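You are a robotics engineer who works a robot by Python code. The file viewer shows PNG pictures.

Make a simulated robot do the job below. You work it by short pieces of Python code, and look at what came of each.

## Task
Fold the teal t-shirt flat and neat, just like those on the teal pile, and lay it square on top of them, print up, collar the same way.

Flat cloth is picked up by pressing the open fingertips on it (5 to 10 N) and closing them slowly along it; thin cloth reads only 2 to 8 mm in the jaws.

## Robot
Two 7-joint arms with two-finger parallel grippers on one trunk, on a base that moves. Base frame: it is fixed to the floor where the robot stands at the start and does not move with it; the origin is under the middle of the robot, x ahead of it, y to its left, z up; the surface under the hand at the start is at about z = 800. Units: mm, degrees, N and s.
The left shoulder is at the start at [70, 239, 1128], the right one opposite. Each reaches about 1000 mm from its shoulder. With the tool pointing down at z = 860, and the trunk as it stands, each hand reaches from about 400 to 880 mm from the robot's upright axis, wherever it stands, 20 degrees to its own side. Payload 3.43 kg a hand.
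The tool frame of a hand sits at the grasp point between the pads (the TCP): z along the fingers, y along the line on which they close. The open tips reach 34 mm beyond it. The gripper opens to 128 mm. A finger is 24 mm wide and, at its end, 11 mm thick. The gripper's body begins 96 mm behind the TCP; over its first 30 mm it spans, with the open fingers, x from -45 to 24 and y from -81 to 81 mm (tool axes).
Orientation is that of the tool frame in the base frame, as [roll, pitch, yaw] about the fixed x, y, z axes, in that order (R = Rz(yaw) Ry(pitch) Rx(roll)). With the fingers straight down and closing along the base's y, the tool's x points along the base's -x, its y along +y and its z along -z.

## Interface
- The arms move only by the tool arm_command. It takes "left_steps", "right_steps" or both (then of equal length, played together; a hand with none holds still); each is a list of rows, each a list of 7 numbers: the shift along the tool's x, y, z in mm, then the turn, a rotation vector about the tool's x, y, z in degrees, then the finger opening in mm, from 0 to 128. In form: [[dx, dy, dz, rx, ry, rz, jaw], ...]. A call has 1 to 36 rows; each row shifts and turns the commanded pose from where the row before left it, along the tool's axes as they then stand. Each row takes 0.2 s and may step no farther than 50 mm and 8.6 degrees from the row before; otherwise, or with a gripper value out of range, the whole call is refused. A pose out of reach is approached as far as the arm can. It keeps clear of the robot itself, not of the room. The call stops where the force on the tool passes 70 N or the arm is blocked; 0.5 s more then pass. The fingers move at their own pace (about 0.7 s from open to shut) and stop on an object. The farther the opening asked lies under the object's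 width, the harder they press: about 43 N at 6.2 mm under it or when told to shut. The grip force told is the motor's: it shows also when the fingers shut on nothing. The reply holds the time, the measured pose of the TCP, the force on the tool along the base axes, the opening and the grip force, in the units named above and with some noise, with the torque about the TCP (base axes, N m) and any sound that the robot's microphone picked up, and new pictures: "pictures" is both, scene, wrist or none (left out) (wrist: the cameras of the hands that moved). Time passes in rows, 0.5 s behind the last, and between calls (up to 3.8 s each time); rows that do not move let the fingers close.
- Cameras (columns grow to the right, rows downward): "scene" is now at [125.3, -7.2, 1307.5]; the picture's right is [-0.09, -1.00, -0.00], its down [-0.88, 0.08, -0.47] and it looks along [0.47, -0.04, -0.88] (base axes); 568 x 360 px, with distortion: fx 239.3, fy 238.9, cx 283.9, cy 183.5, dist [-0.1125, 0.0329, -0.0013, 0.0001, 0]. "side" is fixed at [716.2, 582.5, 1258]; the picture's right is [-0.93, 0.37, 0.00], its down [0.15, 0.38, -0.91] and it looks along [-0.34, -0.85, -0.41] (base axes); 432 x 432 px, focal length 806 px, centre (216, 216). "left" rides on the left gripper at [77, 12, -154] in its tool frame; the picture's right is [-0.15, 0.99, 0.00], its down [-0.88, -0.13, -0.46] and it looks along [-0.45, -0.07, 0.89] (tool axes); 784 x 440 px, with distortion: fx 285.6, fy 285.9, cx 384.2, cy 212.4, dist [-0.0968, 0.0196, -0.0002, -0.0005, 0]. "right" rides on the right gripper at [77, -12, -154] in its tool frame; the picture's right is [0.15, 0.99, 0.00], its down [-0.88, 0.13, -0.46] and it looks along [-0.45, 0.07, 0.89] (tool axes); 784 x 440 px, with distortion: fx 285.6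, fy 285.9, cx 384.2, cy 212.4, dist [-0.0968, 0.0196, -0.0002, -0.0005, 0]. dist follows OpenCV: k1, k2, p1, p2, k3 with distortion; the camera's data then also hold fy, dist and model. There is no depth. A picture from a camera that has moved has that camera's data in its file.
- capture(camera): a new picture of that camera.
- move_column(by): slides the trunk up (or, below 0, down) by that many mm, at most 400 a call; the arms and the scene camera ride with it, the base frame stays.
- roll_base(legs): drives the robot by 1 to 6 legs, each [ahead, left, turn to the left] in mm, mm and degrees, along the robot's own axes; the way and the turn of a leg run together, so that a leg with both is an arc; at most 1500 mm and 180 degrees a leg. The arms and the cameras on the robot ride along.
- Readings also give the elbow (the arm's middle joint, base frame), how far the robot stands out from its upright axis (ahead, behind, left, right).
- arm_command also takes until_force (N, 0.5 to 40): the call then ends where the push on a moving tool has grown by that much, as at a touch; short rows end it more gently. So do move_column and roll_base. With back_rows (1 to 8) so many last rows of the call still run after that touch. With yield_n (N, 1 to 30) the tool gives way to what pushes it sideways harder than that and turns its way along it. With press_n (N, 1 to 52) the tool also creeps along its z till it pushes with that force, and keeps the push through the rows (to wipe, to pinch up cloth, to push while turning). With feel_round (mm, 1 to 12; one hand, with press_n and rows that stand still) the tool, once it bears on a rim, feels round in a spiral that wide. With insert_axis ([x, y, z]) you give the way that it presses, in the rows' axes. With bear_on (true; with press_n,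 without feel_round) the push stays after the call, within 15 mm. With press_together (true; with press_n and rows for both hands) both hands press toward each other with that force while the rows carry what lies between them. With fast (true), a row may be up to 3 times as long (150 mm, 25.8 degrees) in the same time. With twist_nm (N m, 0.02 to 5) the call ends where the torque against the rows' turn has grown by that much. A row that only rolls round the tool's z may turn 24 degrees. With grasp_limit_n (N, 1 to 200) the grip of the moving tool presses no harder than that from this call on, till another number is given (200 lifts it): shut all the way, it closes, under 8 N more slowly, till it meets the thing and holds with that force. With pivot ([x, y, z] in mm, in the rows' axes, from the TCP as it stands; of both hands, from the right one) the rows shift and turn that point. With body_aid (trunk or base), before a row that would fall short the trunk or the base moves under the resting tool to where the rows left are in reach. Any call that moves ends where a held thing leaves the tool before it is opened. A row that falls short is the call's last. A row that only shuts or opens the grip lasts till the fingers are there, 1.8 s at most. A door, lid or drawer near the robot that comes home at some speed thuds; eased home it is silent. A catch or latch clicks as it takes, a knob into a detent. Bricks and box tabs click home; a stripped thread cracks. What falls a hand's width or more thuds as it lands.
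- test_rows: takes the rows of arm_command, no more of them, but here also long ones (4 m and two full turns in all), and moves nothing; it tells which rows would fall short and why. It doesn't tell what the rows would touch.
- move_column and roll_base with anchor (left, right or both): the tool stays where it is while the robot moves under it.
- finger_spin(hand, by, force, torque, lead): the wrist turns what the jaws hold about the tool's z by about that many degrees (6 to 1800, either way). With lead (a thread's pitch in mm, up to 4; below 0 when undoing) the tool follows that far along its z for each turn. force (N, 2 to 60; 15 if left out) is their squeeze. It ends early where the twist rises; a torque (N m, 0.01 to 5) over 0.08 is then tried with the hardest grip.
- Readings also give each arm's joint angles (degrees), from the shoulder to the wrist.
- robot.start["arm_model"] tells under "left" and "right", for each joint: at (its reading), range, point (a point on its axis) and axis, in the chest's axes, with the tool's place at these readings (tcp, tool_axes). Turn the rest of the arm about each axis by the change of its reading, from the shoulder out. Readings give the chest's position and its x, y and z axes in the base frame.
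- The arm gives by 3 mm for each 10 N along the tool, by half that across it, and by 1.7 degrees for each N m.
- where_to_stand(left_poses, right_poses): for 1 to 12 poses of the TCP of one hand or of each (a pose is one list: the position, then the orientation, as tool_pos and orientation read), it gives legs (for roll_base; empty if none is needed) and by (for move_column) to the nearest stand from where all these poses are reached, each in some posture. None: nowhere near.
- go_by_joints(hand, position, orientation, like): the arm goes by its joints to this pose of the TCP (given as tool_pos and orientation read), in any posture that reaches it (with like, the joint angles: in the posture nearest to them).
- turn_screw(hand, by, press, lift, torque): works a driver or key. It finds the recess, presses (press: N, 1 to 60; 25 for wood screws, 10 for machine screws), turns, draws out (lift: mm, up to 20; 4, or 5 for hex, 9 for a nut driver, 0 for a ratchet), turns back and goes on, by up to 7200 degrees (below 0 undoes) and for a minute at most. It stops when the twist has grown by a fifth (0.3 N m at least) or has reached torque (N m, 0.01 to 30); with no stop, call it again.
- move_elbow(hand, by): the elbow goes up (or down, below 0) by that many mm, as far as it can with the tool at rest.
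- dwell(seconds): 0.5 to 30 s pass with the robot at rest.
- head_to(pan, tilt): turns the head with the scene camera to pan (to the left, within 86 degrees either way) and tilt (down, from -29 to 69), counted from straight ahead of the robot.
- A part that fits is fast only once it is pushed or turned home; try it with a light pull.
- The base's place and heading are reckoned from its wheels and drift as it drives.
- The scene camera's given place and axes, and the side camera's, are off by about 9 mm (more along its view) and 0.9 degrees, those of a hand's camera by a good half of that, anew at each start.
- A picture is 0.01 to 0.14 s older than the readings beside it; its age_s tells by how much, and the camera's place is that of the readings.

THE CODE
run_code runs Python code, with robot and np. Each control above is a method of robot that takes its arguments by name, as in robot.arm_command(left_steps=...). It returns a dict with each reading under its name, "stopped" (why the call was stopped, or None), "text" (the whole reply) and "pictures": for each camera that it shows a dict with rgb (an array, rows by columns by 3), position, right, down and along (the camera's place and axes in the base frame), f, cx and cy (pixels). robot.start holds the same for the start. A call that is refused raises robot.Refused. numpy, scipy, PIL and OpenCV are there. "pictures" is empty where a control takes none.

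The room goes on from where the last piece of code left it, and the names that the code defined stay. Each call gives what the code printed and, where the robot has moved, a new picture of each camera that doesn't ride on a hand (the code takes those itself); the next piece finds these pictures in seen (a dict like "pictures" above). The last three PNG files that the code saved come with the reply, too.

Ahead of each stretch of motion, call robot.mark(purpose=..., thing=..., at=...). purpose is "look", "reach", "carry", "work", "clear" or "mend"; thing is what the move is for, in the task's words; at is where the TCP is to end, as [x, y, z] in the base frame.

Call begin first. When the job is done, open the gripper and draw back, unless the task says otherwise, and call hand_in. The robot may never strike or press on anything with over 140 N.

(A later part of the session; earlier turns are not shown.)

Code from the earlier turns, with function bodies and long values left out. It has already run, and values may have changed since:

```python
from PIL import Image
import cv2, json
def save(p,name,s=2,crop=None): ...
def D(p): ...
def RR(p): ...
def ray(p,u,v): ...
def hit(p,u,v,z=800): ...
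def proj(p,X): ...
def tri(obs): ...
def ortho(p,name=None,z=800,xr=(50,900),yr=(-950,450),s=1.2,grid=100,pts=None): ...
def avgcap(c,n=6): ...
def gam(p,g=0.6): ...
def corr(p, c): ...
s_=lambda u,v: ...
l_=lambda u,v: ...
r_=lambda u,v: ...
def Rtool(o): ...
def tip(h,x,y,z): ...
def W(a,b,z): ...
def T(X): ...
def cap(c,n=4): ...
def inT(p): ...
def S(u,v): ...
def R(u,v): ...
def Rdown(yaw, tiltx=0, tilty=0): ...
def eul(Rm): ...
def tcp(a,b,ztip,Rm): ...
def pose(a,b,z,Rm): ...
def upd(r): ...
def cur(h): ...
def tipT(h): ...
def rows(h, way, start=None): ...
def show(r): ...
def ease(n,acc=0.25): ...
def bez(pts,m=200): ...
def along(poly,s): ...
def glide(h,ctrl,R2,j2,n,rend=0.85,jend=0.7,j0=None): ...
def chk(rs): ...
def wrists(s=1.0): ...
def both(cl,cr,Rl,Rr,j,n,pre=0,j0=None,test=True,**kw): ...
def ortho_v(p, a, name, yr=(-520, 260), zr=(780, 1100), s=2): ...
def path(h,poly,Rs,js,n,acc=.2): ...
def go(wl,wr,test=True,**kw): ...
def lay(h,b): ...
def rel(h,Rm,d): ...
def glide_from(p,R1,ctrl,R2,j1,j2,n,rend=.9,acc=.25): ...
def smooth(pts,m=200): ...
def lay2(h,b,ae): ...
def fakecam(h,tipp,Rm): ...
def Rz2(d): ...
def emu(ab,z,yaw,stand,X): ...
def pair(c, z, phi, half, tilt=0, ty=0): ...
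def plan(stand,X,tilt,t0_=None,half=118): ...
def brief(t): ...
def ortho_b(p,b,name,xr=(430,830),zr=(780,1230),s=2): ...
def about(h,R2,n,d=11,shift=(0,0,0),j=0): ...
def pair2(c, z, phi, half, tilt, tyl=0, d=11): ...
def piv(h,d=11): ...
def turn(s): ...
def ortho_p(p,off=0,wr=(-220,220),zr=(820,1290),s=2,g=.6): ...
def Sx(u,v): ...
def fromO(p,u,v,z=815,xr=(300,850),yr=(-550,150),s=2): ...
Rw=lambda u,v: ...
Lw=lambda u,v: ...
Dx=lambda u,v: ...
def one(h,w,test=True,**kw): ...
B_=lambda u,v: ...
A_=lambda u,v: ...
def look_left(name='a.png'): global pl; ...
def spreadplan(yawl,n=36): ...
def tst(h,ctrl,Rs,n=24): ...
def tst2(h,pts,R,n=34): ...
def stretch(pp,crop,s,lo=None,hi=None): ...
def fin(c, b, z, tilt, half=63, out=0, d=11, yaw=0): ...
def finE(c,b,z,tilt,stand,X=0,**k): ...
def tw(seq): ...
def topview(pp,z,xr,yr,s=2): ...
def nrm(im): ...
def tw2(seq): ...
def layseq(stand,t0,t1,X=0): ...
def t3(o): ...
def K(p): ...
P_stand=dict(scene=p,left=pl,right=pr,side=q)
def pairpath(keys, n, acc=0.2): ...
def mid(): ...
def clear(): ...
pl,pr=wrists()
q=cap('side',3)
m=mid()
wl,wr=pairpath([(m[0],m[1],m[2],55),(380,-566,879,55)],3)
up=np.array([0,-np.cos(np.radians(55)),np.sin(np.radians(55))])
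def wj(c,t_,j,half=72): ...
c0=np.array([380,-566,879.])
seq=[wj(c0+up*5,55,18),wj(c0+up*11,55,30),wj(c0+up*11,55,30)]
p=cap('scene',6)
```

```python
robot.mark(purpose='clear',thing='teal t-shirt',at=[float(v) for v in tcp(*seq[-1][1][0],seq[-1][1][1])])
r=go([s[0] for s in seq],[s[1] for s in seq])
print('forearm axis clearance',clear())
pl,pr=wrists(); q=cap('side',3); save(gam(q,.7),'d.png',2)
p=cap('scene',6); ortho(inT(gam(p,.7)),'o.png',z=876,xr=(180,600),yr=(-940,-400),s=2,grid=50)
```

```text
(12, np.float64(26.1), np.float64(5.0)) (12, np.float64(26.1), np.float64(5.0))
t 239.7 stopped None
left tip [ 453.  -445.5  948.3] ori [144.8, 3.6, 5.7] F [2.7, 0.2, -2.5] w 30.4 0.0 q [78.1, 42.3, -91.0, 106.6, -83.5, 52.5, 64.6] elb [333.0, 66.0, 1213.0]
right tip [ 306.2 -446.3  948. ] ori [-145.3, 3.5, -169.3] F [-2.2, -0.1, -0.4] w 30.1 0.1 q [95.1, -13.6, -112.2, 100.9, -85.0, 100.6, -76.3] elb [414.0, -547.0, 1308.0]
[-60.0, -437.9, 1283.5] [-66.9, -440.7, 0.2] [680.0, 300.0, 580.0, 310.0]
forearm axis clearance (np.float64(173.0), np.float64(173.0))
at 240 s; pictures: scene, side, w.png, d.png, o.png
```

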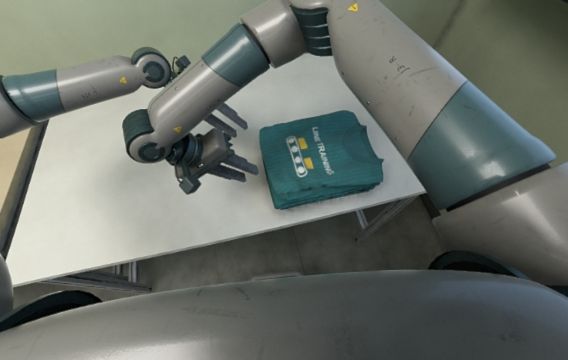

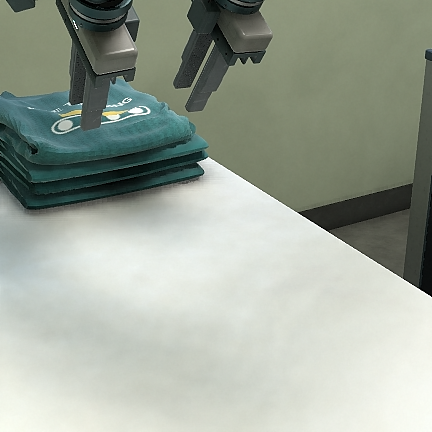

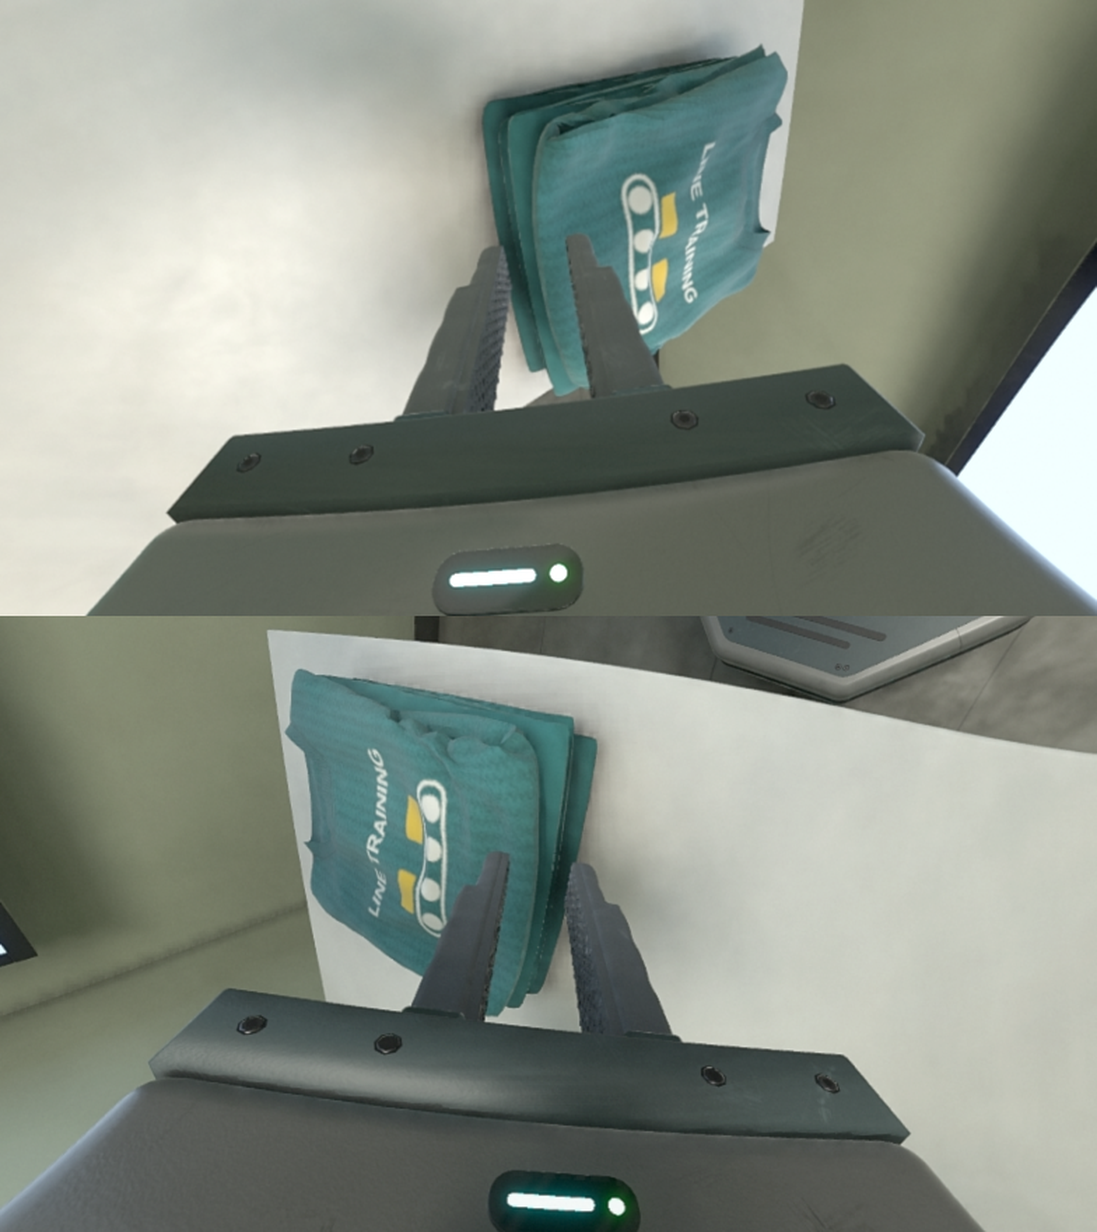

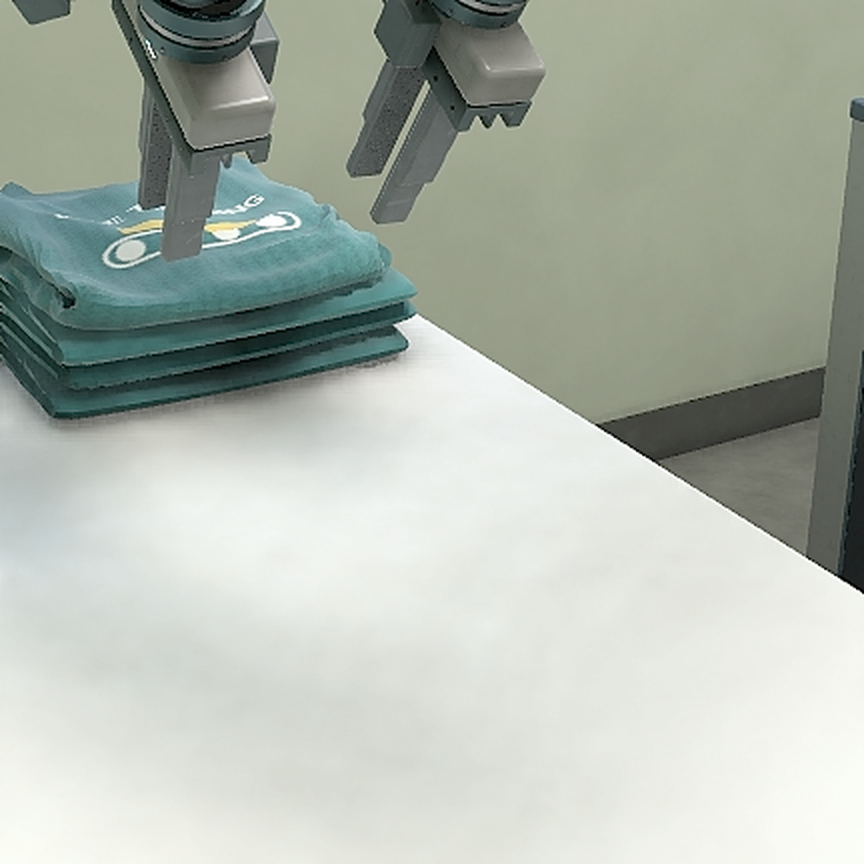

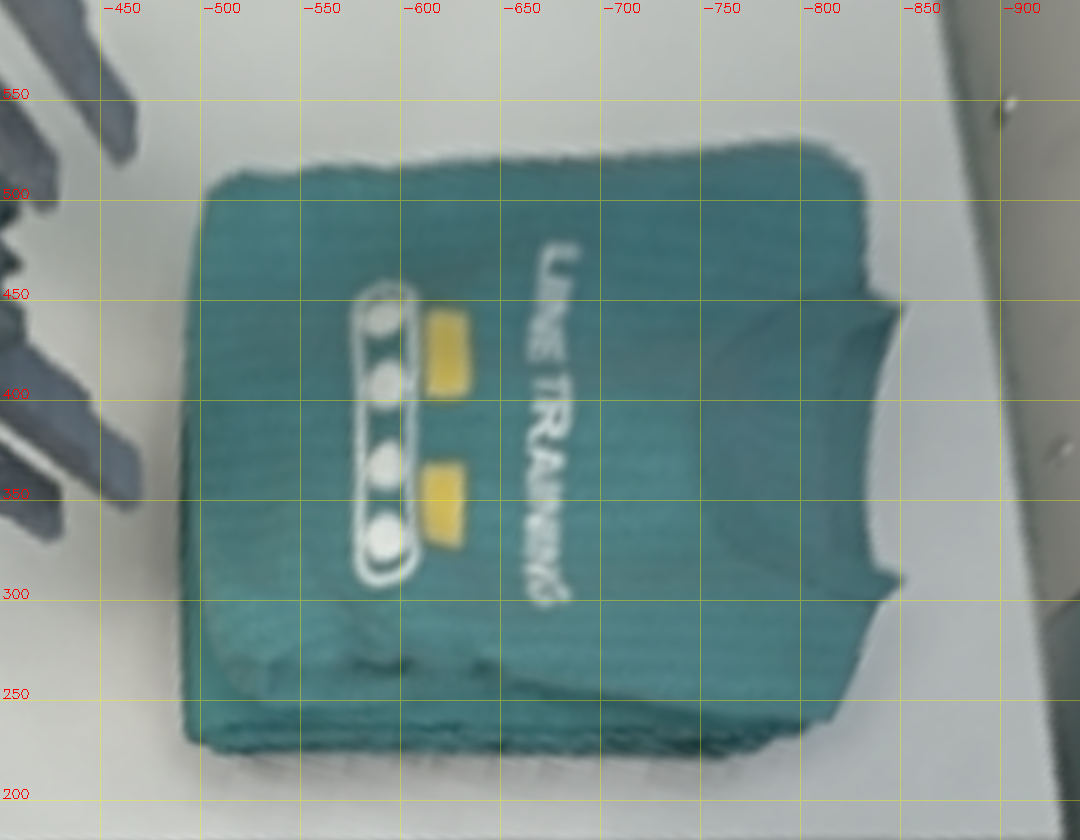

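```python
pl,pr=cap('left',6),cap('right',6); q=cap('side',8)
save(gam(pl,.65),'z1.png',4,crop=(320,20,600,300)); save(gam(pr,.65),'z2.png',4,crop=(170,20,450,300)); save(gam(q,.6),'d.png',5,crop=(0,60,220,220))
```

```text
at 240 s; pictures: z1.png, z2.png, d.png
```

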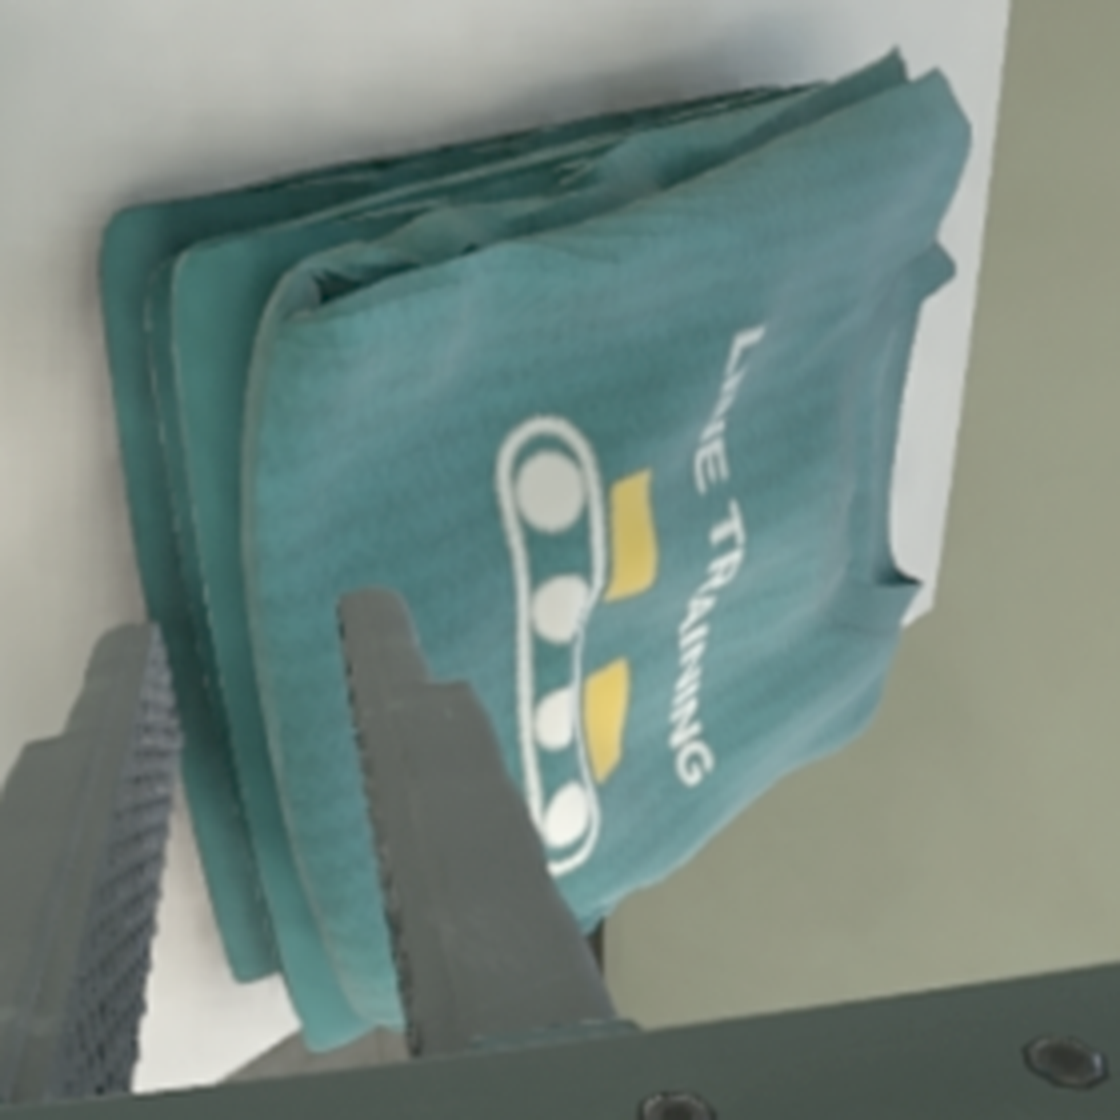

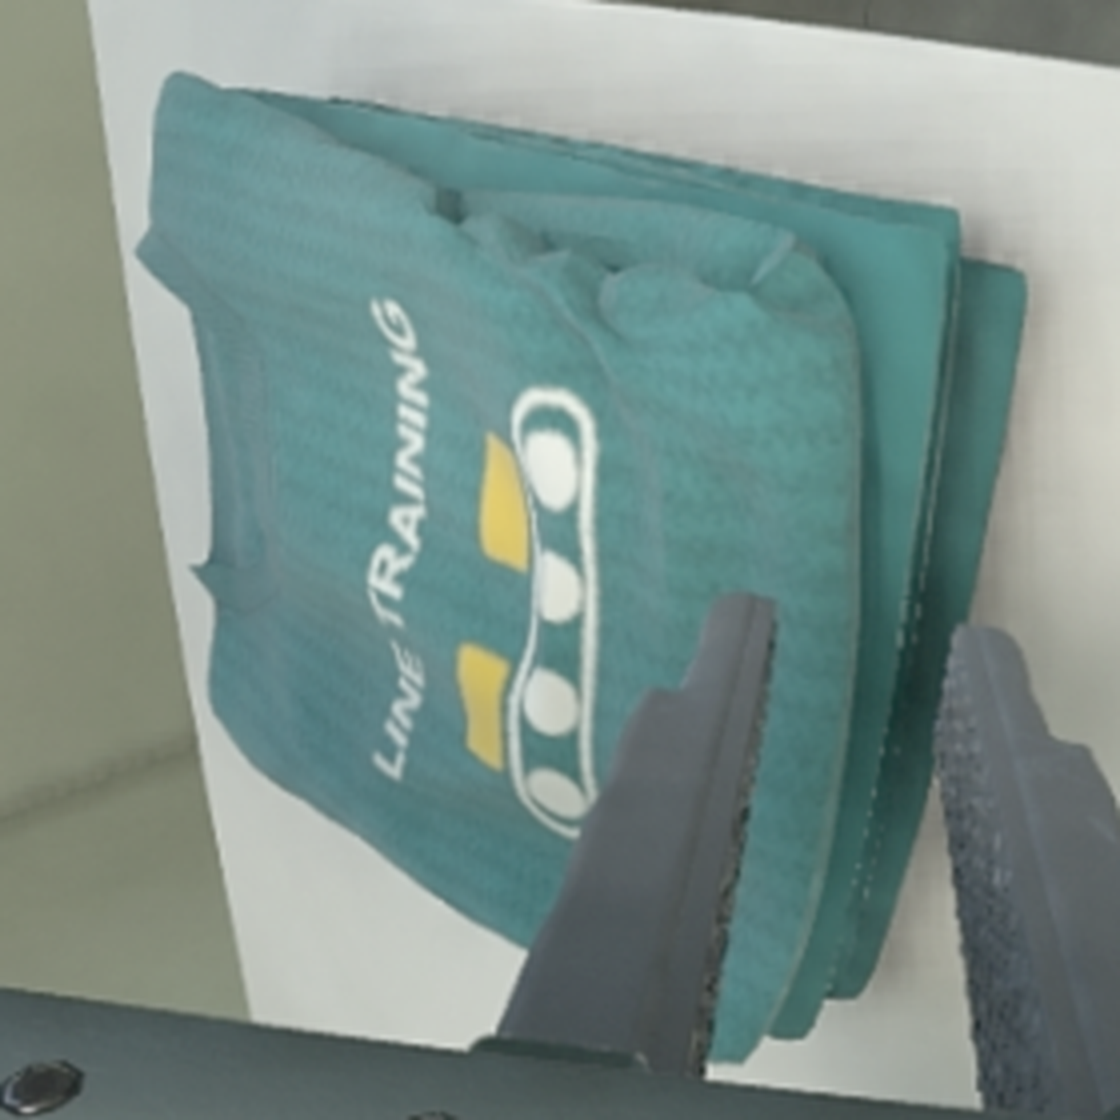

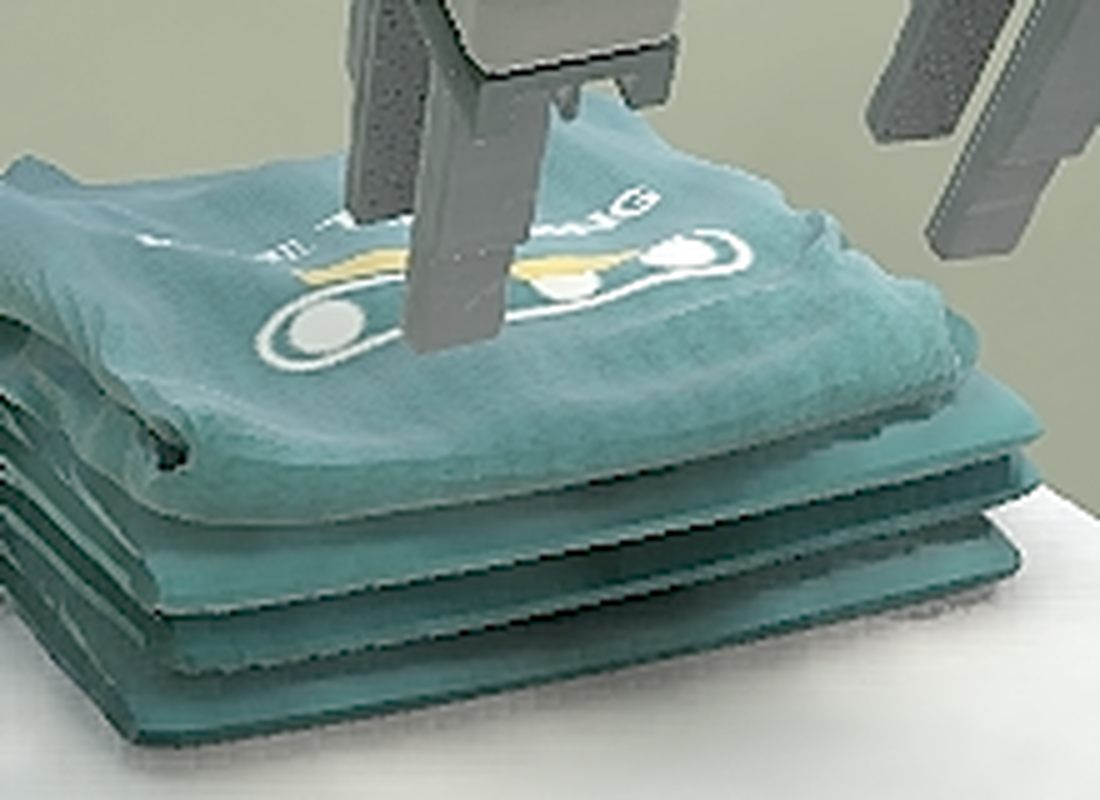

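```python
Lz=lambda u,v:(pl,320+u/4,20+v/4); Rz_=lambda u,v:(pr,170+u/4,20+v/4); Sd=lambda u,v:(q,u/5,60+v/5)
def So(u,v,z=876): 
    uv=proj(inT(p),[600-v/2,-400-u/2,z])[0]; return (p,uv[0],uv[1])
for n,o in dict(c1=[Lz(550,490),Rz_(557,793),Sd(327,325),So(382,318)],c2=[Lz(560,607),Rz_(552,700),So(385,385)],c3=[Lz(557,718),Rz_(562,585),So(385,465)],c4=[Lz(567,820),Rz_(552,470),Sd(675,252),So(385,537)],
   Lx=[Lz(745,345),Rz_(388,765),So(556,250)],G=[Lz(695,765),Rz_(393,320),Sd(635,200),So(548,592)],T=[Lz(728,520),Rz_(385,600),So(552,385)],
   tipfar=[Lz(955,268),Rz_(190,567),So(903,310)],tipnear=[Lz(922,582),Rz_(136,250),So(905,580)],shnear=[Lz(868,735),Rz_(175,72),So(832,720)],shfar=[Lz(972,135),Rz_(210,700),So(862,180)],shfar2=[Lz(938,68),So(810,140)],
   foldfar=[Lz(290,310),Sd(175,450),So(220,180)],foldnear=[Rz_(790,235),So(255,695)],rumple=[Rz_(570,255),Sd(825,218)]).items():
    print(n,t3(o))
```

```text
c1 (array([ 432.6, -588.6,  885.9]), [2.2, 2.2, 3.2, 0.8])
c2 (array([ 396.4, -588.6,  887.9]), [1.4, 1.5, 2.5])
c3 (array([ 357.9, -588.1,  886.2]), [1.5, 1.9, 3.2])
c4 (array([ 322.3, -587.8,  891.3]), [2.9, 2.2, 3.9, 1.1])
Lx (array([ 456.6, -669.5,  893.5]), [2.6, 1.6, 3.6])
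G (array([ 299.7, -670.4,  882.3]), [2.9, 2.1, 3.5, 1.4])
T (array([ 395.7, -672.2,  887.4]), [1.2, 3.9, 3.5])
tipfar (array([ 446.2, -853.3,  868.8]), [2.8, 0.9, 3.7])
tipnear (array([ 308.2, -851.3,  873.7]), [2.3, 0.8, 3.1])
shnear (array([ 240.7, -817.1,  871. ]), [2.4, 3.7, 1.9])
shfar (array([ 498.9, -824. ,  883. ]), [2.7, 1.4, 3.9])
shfar2 (array([ 523.2, -800.4,  879.7]), [2.9, 2.9])
foldfar (array([ 502.1, -507.7,  886.7]), [4.5, 4.5, 1.6])
foldnear (array([ 250.7, -526.7,  875.8]), [1.9, 1.9])
rumple (array([ 268.7, -592. ,  889.1]), [7.0, 7.0])
at 240 s; pictures: none, as the robot has not moved
```

```python
pT,lT,rT,qT=inT(p),inT(pl),inT(pr),inT(q)
# far edge: where the left camera's edge ray meets the scene camera's outline
sil=lambda b_: np.interp(-b_,[520,560,650,750,800],[514,517,521,526,530])
for u,v in [(380,285),(480,252),(560,228),(640,200),(720,165),(800,130),(880,95)]:
    best=None
    for z in np.arange(850,915,.5):
        X=hit(lT,320+u/4,20+v/4,z); uv=proj(pT,X)[0]; Y=hit(pT,uv[0],uv[1],876); e=abs(Y[0]-sil(Y[1]))
        if best is None or e<best[0]: best=(e,X)
    print(best[1])
# the pile's own top, from the pictures taken before
S=P_stand
print('old belt',t3([(S['scene'],598/2,322/2),(S['left'],625/1.4,234/1.4),(S['right'],459/1.4,(730-616)/1.4)]))
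print('old boxes',t3([(S['scene'],607/2,299/2),(S['left'],646/1.4,212/1.4),(S['right'],432/1.4,(759-616)/1.4)]),t3([(S['scene'],620/2,336/2),(S['left'],647/1.4,256/1.4),(S['right'],434/1.4,(699-616)/1.4)]))
old=[(246,-494),(513,-494),(516,-814),(456,-848),(381,-832),(307,-849),(244,-818),(246,-494)]
im=ortho(inT(gam(p,.7)),None,z=880,xr=(180,600),yr=(-940,-400),s=2,grid=0)
cv2.polylines(im,[np.array([[(-400-b_)*2,(600-a_)*2] for a_,b_ in old],np.int32)],False,(255,80,80),1); Image.fromarray(im).save('o.png')
```

```text
[ 500.7 -525.4  892. ]
[ 502.2 -556.3  893. ]
[ 503.  -584.   893.5]
[ 504.7 -615.8  893. ]
[ 508.4 -653.4  891. ]
[ 512.6 -696.7  888.5]
[ 517.6 -747.   885.5]
old belt (array([ 378.6, -599.4,  843.3]), [5.9, 4.3, 2.7])
old boxes (array([ 413.4, -626.6,  853.2]), [2.0, 3.0, 1.2]) (array([ 344.2, -627.6,  850.4]), [2.1, 2.5, 0.5])
at 240 s; pictures: o.png
```

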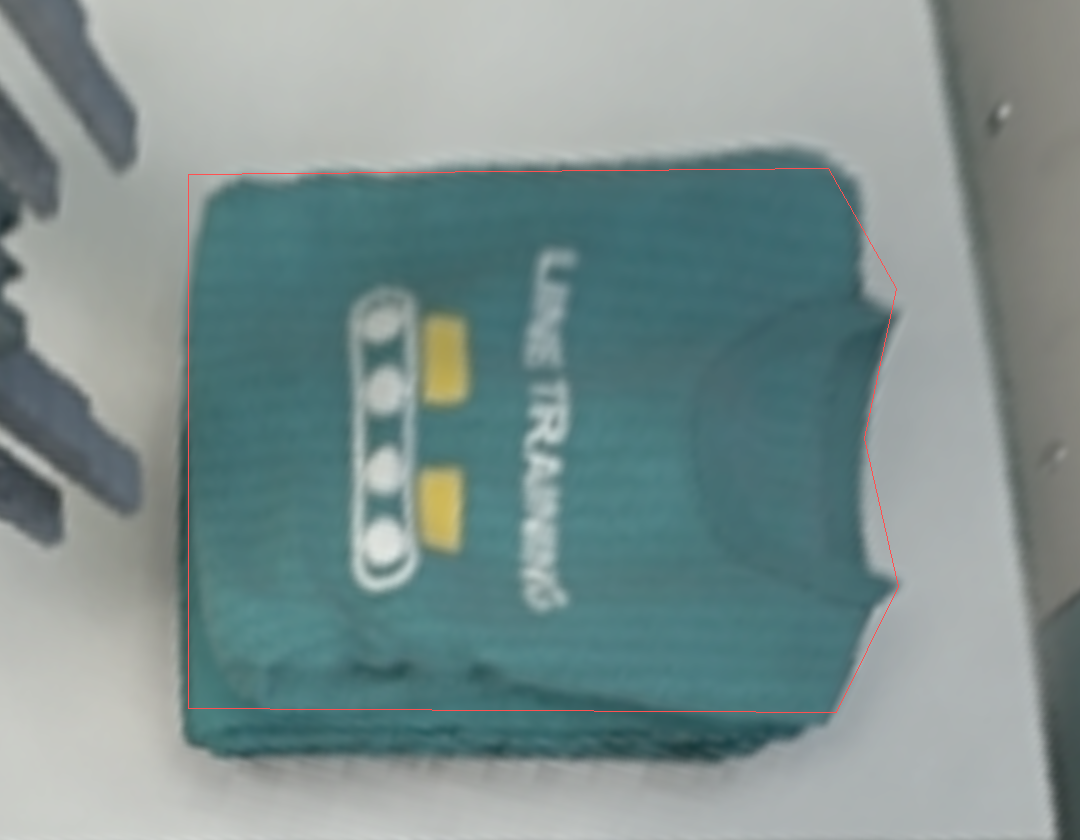

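```python
Rl4,Rr4=Rdown(180,-10,-4),Rdown(0,10,-4)
robot.mark(purpose='clear',thing='teal t-shirt',at=[float(v) for v in tcp(305,-450,1090,Rr4)])
r=both([(470,-400,1020),(470,-200,1070)],[(305,-435,1010),(305,-450,1090)],Rl4,Rr4,80,10)
print(clear())
p=cap('scene',6); save(gam(p,.75),'s.png',2)
im=ortho(inT(gam(p,.7)),None,z=882,xr=(180,600),yr=(-940,-400),s=2,grid=0)
cv2.polylines(im,[np.array([[(-400-b_)*2,(600-a_)*2] for a_,b_ in old],np.int32)],False,(255,80,80),1); Image.fromarray(im).save('o.png')
q=cap('side',6); save(gam(q,.7),'d.png',2)
```

```text
(10, np.float64(36.1), np.float64(3.9)) (10, np.float64(20.1), np.float64(3.9))
t 242.7 stopped None
left tip [ 470.4 -199.5 1070. ] ori [169.8, 4.1, 7.4] F [0.5, 0.3, -0.7] w 80.3 0.1 q [98.5, 57.9, -93.2, 106.6, -75.6, 86.3, 56.1] elb [254.0, 147.0, 1320.0]
right tip [ 305.2 -450.2 1089.9] ori [-169.7, 4.0, -171.0] F [-1.0, 0.2, -0.5] w 79.7 0.1 q [105.2, 5.4, -92.7, 116.6, -79.0, 93.1, -78.3] elb [421.0, -684.0, 1395.0]
[-60.3, -437.9, 1283.6] [-66.9, -440.7, 0.2] [670.0, 300.0, 660.0, 310.0]
(np.float64(323.0), np.float64(321.0))
at 243 s; pictures: scene, side, s.png, o.png, d.png
```

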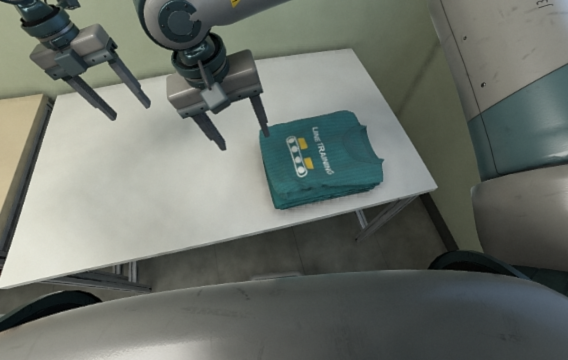

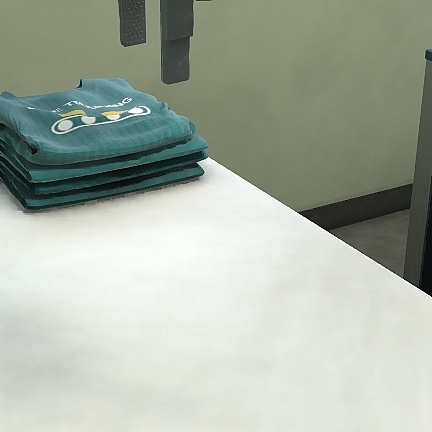

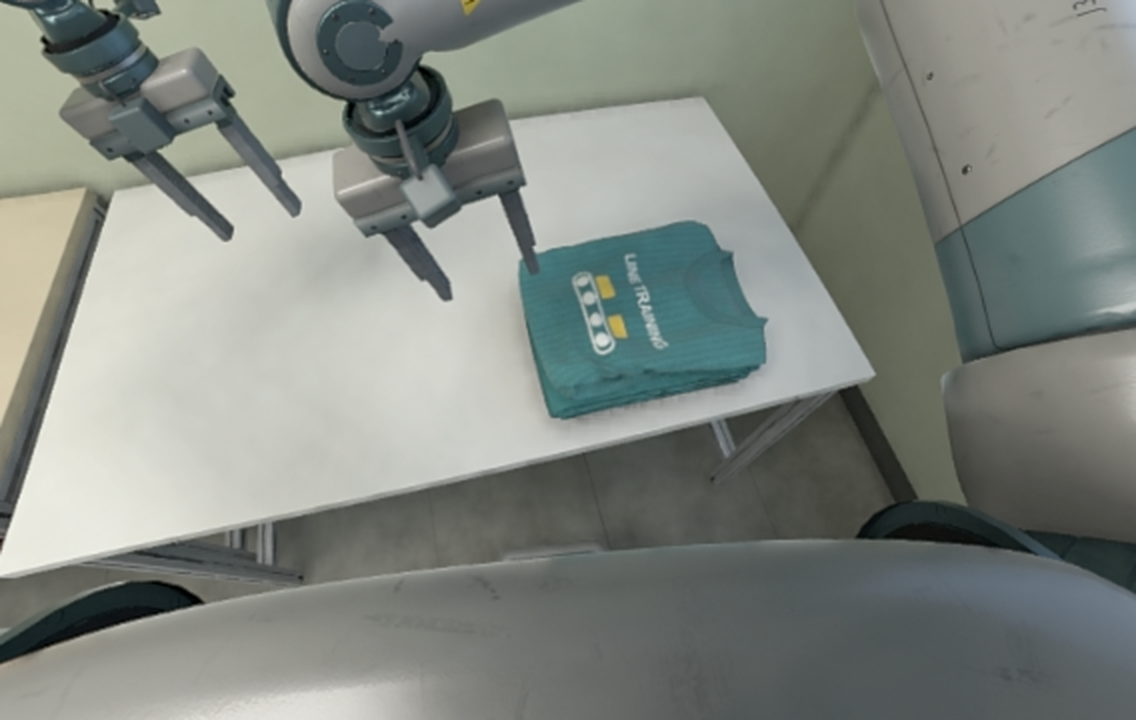

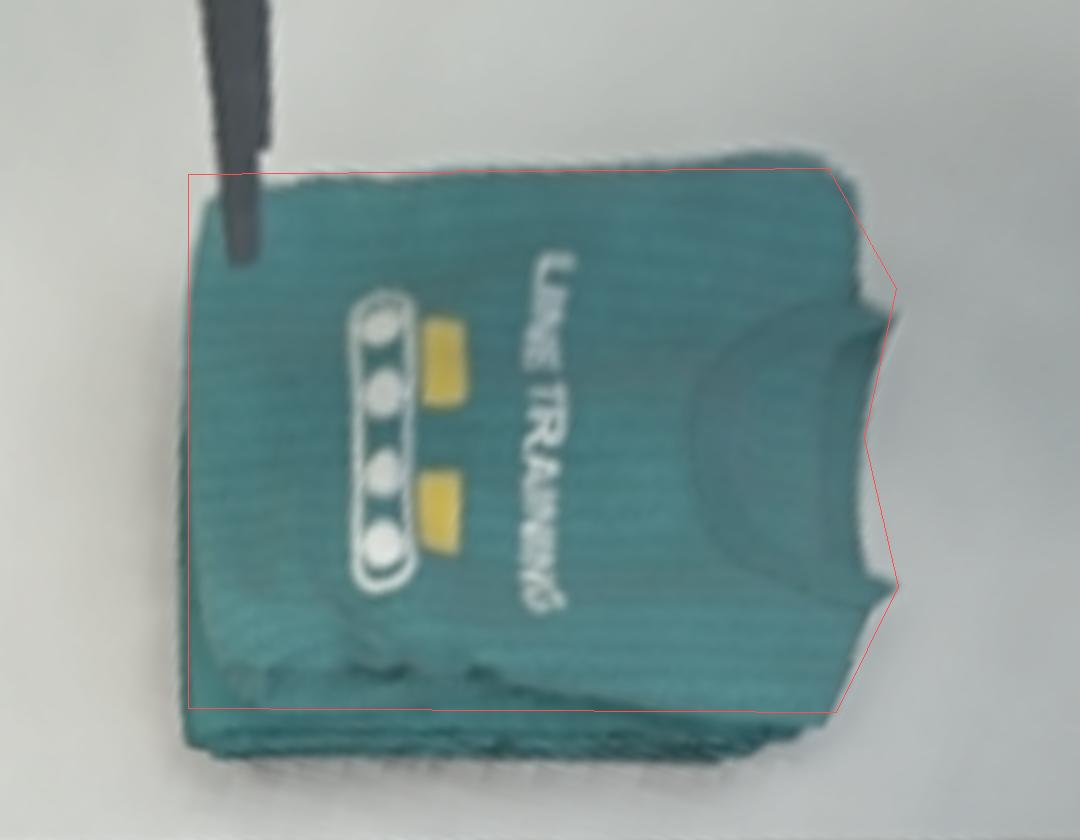

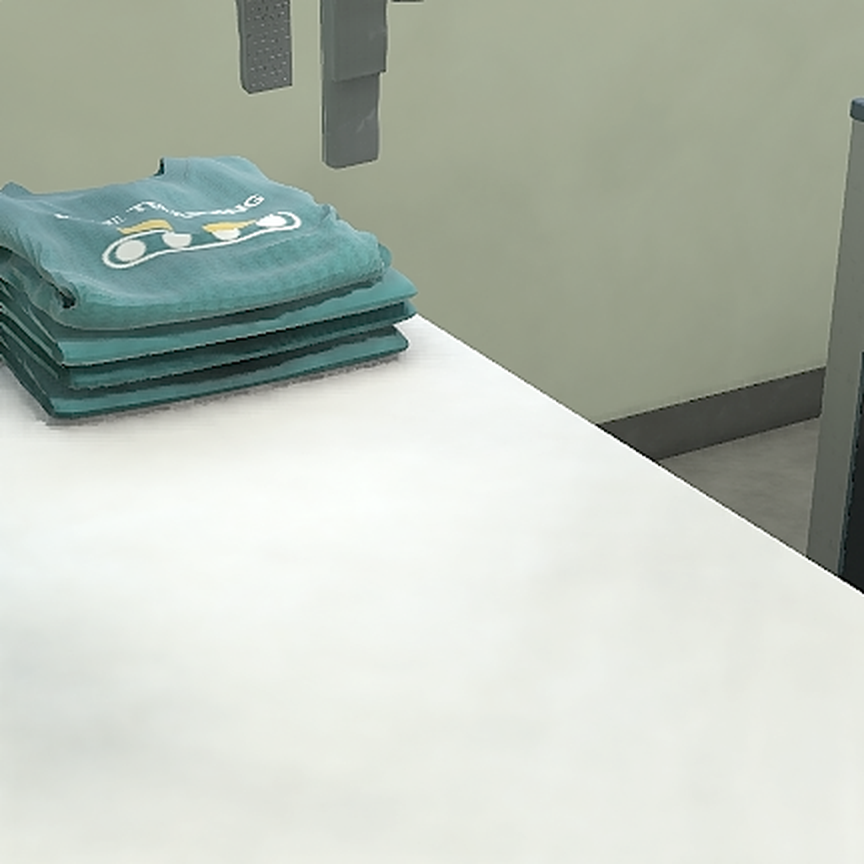

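Request:
hand_in()

```text
Handed in.
```

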